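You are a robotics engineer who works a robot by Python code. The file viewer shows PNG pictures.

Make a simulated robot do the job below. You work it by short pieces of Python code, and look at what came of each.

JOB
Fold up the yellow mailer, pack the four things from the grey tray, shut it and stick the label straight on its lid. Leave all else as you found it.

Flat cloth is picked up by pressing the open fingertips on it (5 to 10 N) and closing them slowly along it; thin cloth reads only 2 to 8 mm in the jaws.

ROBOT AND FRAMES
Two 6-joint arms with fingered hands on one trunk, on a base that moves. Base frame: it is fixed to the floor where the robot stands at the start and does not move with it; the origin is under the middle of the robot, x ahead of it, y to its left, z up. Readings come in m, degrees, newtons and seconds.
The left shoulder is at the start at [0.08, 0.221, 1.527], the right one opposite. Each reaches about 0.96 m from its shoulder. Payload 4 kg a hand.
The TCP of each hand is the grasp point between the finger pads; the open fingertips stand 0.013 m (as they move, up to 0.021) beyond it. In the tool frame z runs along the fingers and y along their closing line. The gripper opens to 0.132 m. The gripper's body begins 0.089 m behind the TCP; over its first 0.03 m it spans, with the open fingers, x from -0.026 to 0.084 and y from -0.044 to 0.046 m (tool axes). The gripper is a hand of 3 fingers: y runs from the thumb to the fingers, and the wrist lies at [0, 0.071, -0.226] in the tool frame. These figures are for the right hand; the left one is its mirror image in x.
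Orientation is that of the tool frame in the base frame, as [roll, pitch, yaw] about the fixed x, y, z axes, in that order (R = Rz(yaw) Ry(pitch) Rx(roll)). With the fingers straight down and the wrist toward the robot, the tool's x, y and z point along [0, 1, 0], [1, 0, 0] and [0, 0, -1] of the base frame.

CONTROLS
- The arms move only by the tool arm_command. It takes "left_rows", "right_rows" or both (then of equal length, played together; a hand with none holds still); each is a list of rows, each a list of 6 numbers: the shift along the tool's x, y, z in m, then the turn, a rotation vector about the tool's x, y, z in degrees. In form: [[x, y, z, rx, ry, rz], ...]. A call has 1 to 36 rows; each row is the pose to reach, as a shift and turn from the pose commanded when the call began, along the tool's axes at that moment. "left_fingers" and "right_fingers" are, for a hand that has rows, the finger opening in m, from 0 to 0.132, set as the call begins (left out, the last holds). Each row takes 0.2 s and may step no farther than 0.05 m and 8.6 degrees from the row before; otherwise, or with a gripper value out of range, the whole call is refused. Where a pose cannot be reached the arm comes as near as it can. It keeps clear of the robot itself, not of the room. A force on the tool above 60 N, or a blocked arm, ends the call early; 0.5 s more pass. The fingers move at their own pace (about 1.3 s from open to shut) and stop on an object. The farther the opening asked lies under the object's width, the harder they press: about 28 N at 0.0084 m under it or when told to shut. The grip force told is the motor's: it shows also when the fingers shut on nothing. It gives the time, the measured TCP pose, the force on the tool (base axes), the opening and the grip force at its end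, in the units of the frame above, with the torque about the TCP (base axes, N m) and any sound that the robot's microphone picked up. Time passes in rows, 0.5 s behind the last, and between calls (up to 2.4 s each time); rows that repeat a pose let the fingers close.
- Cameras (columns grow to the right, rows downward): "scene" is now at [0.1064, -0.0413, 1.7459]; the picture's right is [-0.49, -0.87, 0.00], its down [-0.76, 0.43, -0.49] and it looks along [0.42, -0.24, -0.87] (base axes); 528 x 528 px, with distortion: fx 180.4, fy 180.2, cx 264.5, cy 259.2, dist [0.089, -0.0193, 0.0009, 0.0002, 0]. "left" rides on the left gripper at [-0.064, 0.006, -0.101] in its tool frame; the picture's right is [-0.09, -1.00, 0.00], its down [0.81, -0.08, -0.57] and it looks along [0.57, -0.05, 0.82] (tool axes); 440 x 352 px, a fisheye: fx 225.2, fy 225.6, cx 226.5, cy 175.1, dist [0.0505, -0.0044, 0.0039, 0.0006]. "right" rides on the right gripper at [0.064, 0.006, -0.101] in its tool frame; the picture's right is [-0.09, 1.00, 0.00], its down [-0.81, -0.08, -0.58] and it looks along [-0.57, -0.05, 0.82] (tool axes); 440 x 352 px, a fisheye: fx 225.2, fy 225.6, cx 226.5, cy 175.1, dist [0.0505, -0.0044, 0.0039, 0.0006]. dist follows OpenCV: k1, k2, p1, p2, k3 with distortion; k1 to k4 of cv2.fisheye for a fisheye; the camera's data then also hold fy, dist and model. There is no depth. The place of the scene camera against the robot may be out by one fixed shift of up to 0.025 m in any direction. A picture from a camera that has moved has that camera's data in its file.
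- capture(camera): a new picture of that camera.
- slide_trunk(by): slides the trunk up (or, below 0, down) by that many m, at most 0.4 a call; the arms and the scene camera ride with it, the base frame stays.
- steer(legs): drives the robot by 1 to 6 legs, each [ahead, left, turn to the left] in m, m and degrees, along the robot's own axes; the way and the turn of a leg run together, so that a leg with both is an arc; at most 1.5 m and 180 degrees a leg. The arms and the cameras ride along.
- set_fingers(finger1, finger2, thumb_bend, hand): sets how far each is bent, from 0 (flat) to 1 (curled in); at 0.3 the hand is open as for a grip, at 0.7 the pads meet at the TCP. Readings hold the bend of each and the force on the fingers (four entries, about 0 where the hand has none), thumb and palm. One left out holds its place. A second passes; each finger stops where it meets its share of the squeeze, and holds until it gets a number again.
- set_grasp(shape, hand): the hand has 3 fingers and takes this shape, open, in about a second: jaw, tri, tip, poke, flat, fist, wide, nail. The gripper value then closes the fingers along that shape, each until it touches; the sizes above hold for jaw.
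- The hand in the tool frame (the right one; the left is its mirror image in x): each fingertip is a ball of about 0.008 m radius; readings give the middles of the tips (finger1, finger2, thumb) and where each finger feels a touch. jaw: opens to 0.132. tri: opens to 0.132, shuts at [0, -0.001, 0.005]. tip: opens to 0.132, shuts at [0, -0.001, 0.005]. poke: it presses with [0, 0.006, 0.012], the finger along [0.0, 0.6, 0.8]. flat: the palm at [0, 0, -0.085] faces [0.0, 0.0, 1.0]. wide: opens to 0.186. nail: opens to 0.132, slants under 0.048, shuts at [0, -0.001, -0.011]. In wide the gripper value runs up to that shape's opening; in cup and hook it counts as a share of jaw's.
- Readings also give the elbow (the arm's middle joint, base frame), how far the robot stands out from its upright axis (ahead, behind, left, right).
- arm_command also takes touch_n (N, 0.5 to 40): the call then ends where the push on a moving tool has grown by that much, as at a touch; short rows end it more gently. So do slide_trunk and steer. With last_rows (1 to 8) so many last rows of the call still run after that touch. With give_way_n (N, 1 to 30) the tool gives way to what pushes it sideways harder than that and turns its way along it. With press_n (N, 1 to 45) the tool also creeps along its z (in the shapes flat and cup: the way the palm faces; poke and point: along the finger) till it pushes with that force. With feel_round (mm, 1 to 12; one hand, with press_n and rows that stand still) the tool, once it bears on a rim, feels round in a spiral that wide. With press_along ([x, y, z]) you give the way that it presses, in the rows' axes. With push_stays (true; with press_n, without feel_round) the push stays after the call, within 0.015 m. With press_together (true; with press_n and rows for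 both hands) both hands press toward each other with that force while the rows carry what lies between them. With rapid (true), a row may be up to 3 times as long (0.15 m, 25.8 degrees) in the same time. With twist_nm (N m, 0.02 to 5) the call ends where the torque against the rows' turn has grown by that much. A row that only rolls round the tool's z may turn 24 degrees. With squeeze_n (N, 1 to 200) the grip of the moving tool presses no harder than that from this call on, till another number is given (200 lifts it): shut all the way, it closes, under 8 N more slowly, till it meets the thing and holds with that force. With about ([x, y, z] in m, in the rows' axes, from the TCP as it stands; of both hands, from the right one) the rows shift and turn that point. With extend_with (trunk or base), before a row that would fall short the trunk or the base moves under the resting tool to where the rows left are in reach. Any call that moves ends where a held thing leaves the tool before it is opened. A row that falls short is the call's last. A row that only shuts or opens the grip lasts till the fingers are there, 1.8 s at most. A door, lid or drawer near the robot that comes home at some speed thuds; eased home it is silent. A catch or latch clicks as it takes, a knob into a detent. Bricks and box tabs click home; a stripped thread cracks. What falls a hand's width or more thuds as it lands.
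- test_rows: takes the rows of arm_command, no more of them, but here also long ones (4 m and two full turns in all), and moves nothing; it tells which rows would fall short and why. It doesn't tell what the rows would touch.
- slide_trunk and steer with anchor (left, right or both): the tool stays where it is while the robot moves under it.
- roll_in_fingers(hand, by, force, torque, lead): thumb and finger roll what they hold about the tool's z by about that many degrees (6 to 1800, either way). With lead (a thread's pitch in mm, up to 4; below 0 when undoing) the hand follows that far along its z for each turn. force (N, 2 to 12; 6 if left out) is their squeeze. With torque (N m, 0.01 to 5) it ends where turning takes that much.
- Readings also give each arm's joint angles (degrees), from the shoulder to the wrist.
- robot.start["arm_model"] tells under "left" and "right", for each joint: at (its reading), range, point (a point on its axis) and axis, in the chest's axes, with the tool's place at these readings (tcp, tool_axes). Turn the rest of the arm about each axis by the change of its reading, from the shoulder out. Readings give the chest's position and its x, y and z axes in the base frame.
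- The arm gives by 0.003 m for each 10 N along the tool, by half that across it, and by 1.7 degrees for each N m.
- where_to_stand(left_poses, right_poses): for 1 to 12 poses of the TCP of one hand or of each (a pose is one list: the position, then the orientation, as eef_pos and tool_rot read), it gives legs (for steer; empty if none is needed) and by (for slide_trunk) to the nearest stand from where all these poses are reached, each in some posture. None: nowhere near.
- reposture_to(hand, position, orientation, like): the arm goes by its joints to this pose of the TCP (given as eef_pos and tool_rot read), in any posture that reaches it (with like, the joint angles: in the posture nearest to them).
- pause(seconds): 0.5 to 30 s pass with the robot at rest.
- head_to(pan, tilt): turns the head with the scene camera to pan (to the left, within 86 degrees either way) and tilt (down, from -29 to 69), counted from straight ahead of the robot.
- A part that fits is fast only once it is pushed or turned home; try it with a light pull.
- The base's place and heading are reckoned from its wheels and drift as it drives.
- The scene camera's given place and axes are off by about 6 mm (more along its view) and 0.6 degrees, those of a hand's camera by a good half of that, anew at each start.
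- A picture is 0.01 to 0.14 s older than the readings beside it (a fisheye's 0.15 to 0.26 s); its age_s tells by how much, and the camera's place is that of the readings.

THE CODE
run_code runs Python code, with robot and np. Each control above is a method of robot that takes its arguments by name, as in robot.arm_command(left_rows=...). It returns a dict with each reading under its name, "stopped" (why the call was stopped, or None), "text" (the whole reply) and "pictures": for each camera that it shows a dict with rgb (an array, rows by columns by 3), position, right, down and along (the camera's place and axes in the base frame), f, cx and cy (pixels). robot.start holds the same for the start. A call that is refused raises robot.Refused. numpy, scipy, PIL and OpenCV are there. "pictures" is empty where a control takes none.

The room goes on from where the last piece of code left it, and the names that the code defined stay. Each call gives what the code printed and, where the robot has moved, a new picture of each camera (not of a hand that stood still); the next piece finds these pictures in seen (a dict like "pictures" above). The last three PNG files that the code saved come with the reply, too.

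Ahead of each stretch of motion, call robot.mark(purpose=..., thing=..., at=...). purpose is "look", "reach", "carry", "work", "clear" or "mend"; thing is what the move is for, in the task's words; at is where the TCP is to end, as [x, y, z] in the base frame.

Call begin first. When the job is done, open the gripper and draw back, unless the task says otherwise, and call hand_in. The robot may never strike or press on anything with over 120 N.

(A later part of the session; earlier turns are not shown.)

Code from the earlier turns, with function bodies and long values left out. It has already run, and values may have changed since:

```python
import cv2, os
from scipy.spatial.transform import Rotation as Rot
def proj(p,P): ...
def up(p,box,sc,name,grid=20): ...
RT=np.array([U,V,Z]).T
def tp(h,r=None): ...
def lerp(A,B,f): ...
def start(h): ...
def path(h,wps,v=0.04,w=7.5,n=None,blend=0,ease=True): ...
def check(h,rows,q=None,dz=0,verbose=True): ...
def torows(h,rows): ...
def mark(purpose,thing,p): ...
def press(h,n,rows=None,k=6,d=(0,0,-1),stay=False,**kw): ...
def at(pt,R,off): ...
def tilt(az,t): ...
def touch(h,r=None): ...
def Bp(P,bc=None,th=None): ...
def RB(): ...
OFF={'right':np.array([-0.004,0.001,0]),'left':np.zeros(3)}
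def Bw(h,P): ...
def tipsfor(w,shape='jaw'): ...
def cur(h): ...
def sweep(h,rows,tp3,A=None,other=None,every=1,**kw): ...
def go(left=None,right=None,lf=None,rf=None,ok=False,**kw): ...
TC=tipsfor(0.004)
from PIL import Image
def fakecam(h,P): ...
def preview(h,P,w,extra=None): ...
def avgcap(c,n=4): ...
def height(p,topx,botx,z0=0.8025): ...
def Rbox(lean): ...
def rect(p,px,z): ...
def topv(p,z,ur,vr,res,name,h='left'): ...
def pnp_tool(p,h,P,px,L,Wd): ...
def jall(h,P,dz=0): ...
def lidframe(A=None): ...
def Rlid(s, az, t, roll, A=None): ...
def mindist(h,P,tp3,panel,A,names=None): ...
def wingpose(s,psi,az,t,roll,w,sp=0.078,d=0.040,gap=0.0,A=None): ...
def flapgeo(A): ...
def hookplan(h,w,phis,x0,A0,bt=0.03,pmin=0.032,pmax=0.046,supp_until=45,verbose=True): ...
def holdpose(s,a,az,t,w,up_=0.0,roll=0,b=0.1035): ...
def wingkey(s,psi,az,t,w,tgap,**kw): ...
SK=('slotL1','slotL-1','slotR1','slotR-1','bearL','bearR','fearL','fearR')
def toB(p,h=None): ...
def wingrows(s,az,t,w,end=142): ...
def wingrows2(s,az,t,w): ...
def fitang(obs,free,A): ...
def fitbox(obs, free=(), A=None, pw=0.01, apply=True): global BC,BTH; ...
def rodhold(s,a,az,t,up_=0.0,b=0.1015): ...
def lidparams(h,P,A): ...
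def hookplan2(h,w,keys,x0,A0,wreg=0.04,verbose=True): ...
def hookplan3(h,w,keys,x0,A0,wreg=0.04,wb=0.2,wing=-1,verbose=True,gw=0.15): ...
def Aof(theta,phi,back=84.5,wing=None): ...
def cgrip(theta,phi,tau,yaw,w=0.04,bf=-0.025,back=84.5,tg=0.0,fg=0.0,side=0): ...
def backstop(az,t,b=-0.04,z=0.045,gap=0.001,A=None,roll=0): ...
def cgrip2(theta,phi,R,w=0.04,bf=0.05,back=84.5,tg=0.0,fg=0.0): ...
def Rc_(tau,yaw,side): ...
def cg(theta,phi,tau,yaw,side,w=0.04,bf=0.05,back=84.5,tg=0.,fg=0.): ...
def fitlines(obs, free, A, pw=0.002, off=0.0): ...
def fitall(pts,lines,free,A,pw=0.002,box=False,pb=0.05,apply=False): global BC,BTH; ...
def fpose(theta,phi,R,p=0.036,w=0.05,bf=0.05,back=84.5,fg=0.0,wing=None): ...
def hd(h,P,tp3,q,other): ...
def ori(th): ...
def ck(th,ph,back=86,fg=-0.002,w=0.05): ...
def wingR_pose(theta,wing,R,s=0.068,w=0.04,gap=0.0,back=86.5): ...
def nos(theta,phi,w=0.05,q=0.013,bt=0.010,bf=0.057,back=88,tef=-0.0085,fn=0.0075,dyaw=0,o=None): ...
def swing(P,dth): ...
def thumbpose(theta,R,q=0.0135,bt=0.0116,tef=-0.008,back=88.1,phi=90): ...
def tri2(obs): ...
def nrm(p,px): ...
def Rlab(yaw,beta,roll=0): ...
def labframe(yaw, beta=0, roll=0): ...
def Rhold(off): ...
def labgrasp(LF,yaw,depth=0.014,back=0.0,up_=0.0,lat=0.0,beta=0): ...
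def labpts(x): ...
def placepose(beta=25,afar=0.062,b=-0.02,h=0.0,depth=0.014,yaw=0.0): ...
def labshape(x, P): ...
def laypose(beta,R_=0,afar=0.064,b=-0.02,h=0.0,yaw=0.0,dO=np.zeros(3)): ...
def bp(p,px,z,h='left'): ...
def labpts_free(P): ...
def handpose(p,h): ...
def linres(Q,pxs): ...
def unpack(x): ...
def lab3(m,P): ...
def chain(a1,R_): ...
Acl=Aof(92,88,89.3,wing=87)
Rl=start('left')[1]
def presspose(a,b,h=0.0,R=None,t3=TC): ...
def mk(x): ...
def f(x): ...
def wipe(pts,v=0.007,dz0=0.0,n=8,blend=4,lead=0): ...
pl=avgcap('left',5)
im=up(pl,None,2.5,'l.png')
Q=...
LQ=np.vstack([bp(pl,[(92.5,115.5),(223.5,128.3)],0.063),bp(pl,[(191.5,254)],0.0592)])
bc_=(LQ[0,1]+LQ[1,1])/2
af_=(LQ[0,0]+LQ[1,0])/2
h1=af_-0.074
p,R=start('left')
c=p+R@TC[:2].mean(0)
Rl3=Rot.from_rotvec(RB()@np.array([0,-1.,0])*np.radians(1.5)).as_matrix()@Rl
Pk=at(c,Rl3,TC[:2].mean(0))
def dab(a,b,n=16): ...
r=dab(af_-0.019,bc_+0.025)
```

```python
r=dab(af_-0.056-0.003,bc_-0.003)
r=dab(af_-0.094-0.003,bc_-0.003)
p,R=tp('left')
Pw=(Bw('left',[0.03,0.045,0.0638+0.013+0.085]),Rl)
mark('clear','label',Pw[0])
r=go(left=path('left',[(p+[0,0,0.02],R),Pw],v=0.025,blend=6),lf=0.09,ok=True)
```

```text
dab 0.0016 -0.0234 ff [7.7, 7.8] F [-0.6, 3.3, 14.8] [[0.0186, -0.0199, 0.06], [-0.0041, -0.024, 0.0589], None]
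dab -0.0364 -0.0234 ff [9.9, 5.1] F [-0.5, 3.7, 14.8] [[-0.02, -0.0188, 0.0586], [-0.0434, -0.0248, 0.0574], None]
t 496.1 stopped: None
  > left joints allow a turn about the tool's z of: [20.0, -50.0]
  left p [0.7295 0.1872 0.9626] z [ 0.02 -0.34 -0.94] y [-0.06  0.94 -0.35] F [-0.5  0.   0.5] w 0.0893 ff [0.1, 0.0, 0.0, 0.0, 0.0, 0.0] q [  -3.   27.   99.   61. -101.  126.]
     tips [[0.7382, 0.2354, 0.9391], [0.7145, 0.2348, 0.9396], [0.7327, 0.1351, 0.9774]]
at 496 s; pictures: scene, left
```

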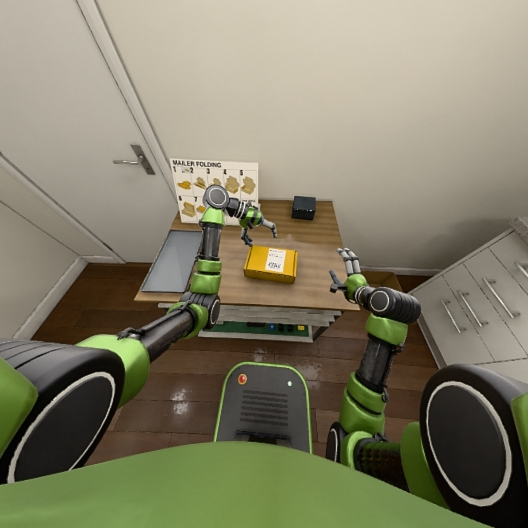

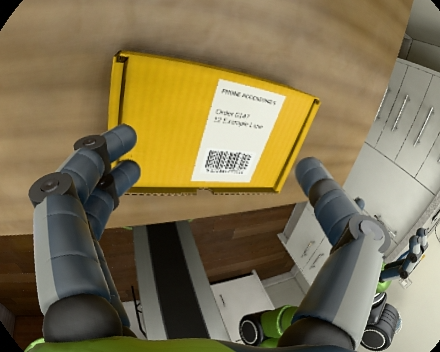

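```python
pl=avgcap('left',6); pr=avgcap('right',5); ps=avgcap('scene',8)
up(pl,(70,40,360,270),3.8,'l.png',grid=10); up(pr,(0,0,260,130),4.2,'r.png'); up(ps,(120,140,400,330),3.9,'s.png')
```

```text
at 496 s; pictures: l.png, r.png, s.png
```

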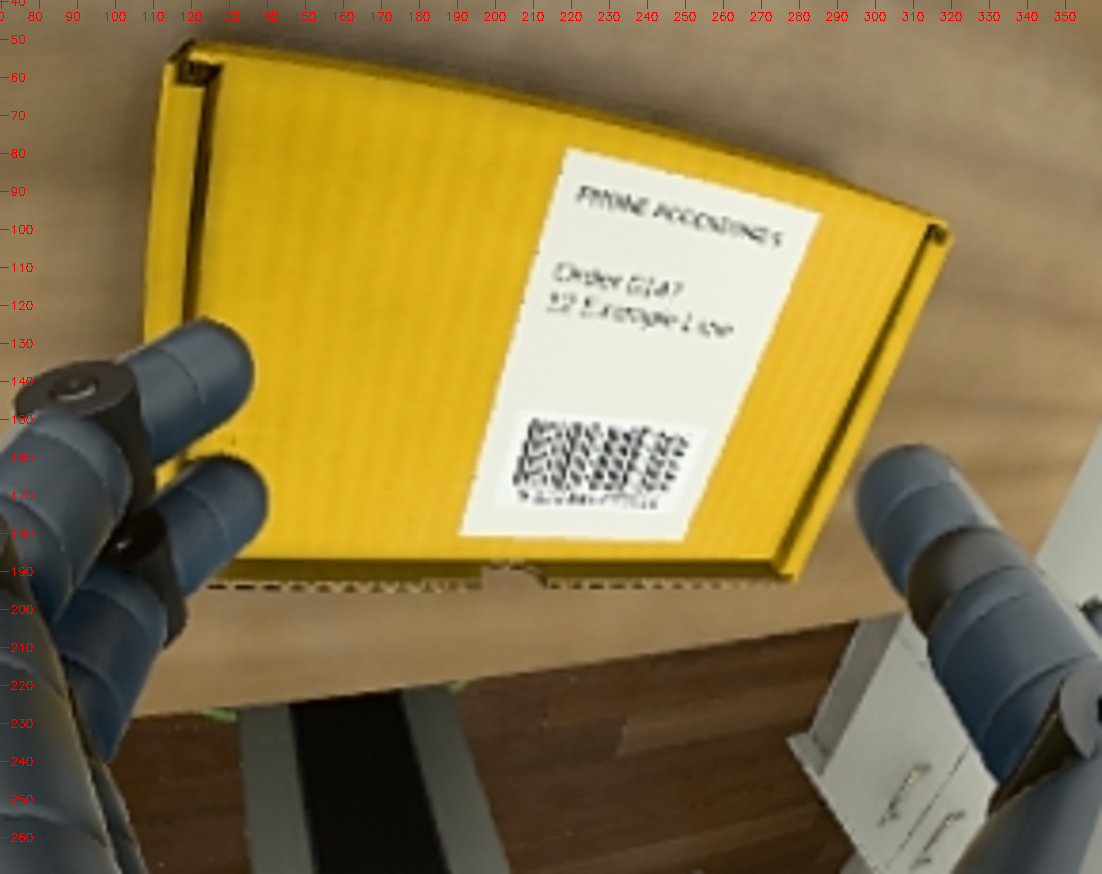

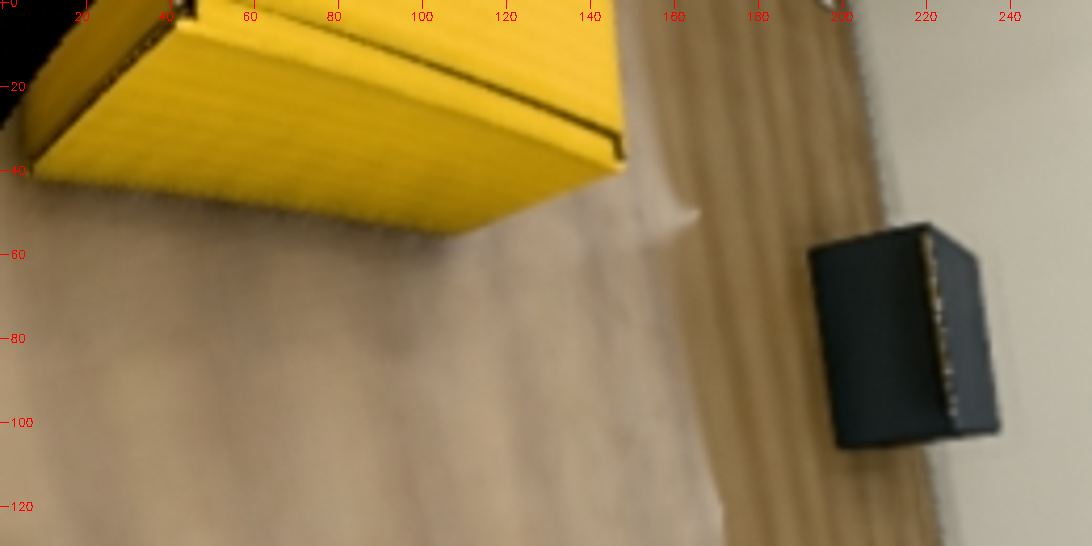

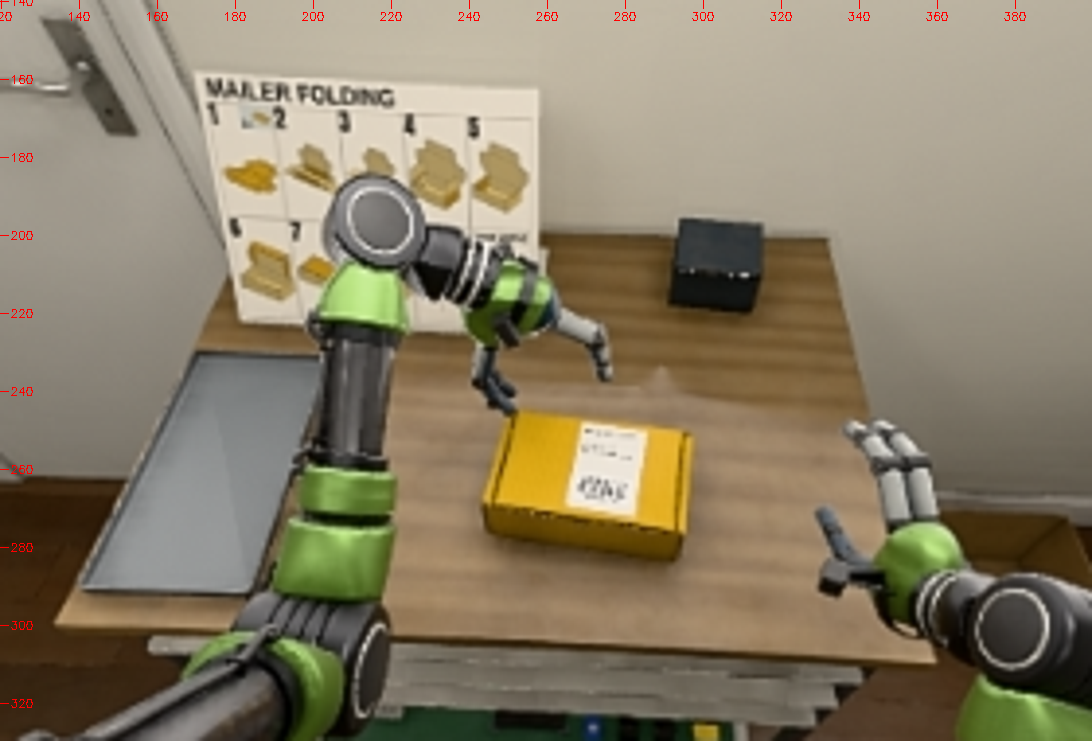

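```python
Lb=np.vstack([bp(pl,[(218.7,78.3),(286,96)],0.063),bp(pl,[(250,182),(190.5,180.3)],0.0592)]); print(Lb.round(4).tolist())
hb=bp(pl,[(129,56),(180,62.5),(230,74),(280,88),(313,98)],0.0633); fr=bp(pl,[(140,186.5),(200,187),(240,187),(273,187)],0.0584)
print('hinge',hb.round(4).tolist(),'front',fr.round(4).tolist())
sl=lambda Q:np.degrees(np.arctan(np.polyfit(Q[:,1],Q[:,0],1)[0]))
print('angles: hinge %.2f lid front %.2f label far %.2f near %.2f sides %.2f %.2f'%(sl(hb),sl(fr),sl(Lb[:2]),sl(Lb[2:]),-np.degrees(np.arctan2(*(Lb[0]-Lb[3])[::-1])),-np.degrees(np.arctan2(*(Lb[1]-Lb[2])[::-1]))))
P0=start('left'); Pe=(np.array([0.62,0.36,1.02]),tilt(-45,25))
ll=path('left',[Pe],v=0.035); check('left',ll)
t=robot.test_rows(left_rows=torows('left',ll))['text']; print(t[:120]); assert 'every row is in reach' in t
sweep('left',ll,tipsfor(0.09),Acl,other=cur('right'),skip=SK,lim=0.02)
mark('clear','mailer',Pe[0])
r=go(left=ll)
```

```text
[[0.0613, 0.0191], [0.0604, -0.0573], [-0.0527, -0.0567], [-0.0516, 0.0203]]
hinge [[0.0672, 0.0966], [0.0682, 0.0555], [0.0673, 0.01], [0.0667, -0.0464], [0.0671, -0.0943]] front [[-0.0617, 0.0747], [-0.0615, 0.0068], [-0.0612, -0.0457], [-0.0612, -0.0974]]
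angles: hinge 0.23 lid front -0.19 label far 0.69 near 0.76 sides 0.62 0.31
left rows 8 err 0.0000 margin 8 jump 7 q end [ 20.   8. 139.  55. -98. 151.]
every row is in reach
left fingertips at the last pose, as now bent (base frame): [[0.697, 0.176, 0.992], [0.675, 0.165,
left rows 8 err 0.0000 margin 8 jump 7 q end [ 20.   8. 139.  55. -98. 151.]
t 498.3 stopped: None
  > left joints allow a turn about the tool's z of: [40.0, -20.0]
  left p [0.6211 0.3586 1.0189] z [ 0.3 -0.3 -0.9] y [-0.64  0.64 -0.43] F [-0.4 -0.4  0.3] w 0.0893 ff [0.0, 0.0, 0.0, 0.1, 0.0, 0.1] q [ 20.   7. 139.  55. -97. 150.]
     tips [[0.5973, 0.3991, 0.9914], [0.5799, 0.3829, 0.9917], [0.6568, 0.3227, 1.0382]]
at 498 s; pictures: scene, left
```

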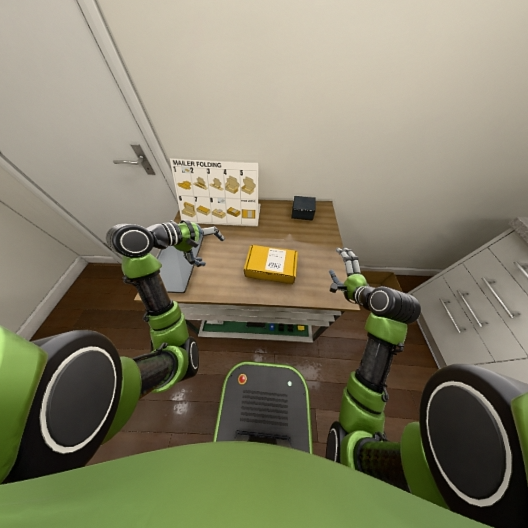

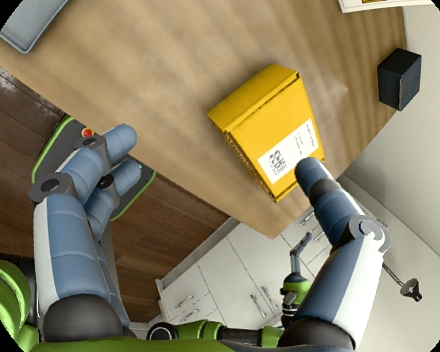

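```python
ps=avgcap('scene',8); up(ps,(120,140,400,330),3.9,'s.png',grid=0)
pl=avgcap('left',4); up(pl,None,2.3,'l.png',grid=0)
```

```text
at 498 s; pictures: s.png, l.png
```

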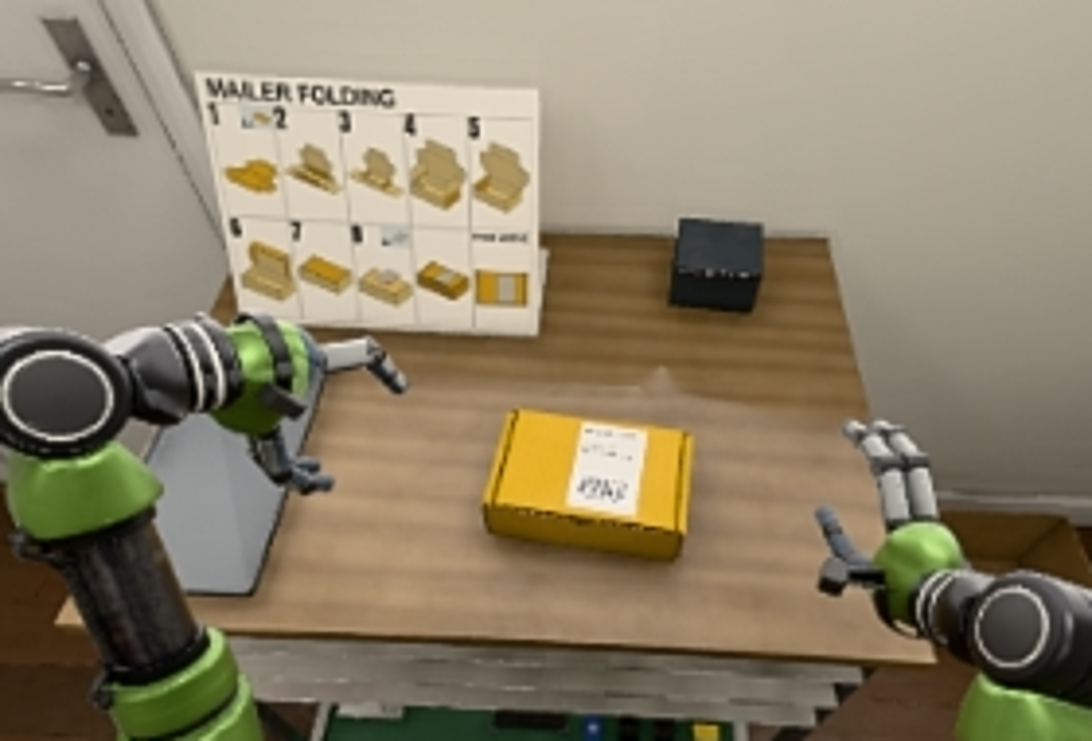

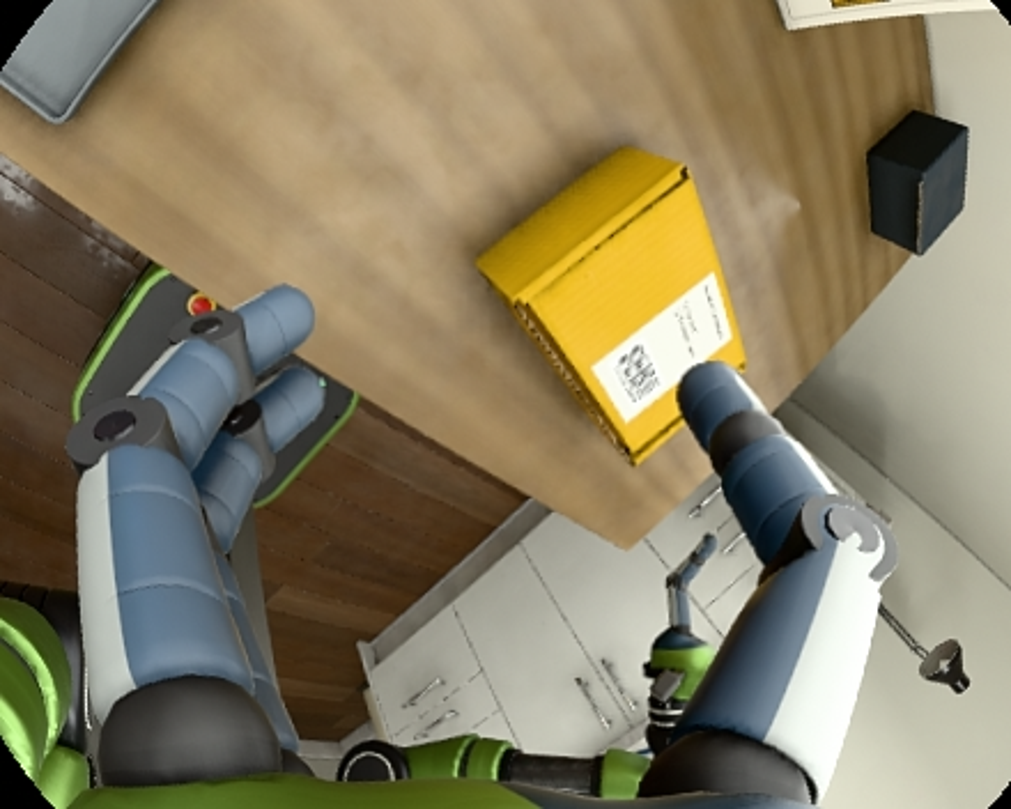

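Request:
hand_in()

```text
Handed in.
```

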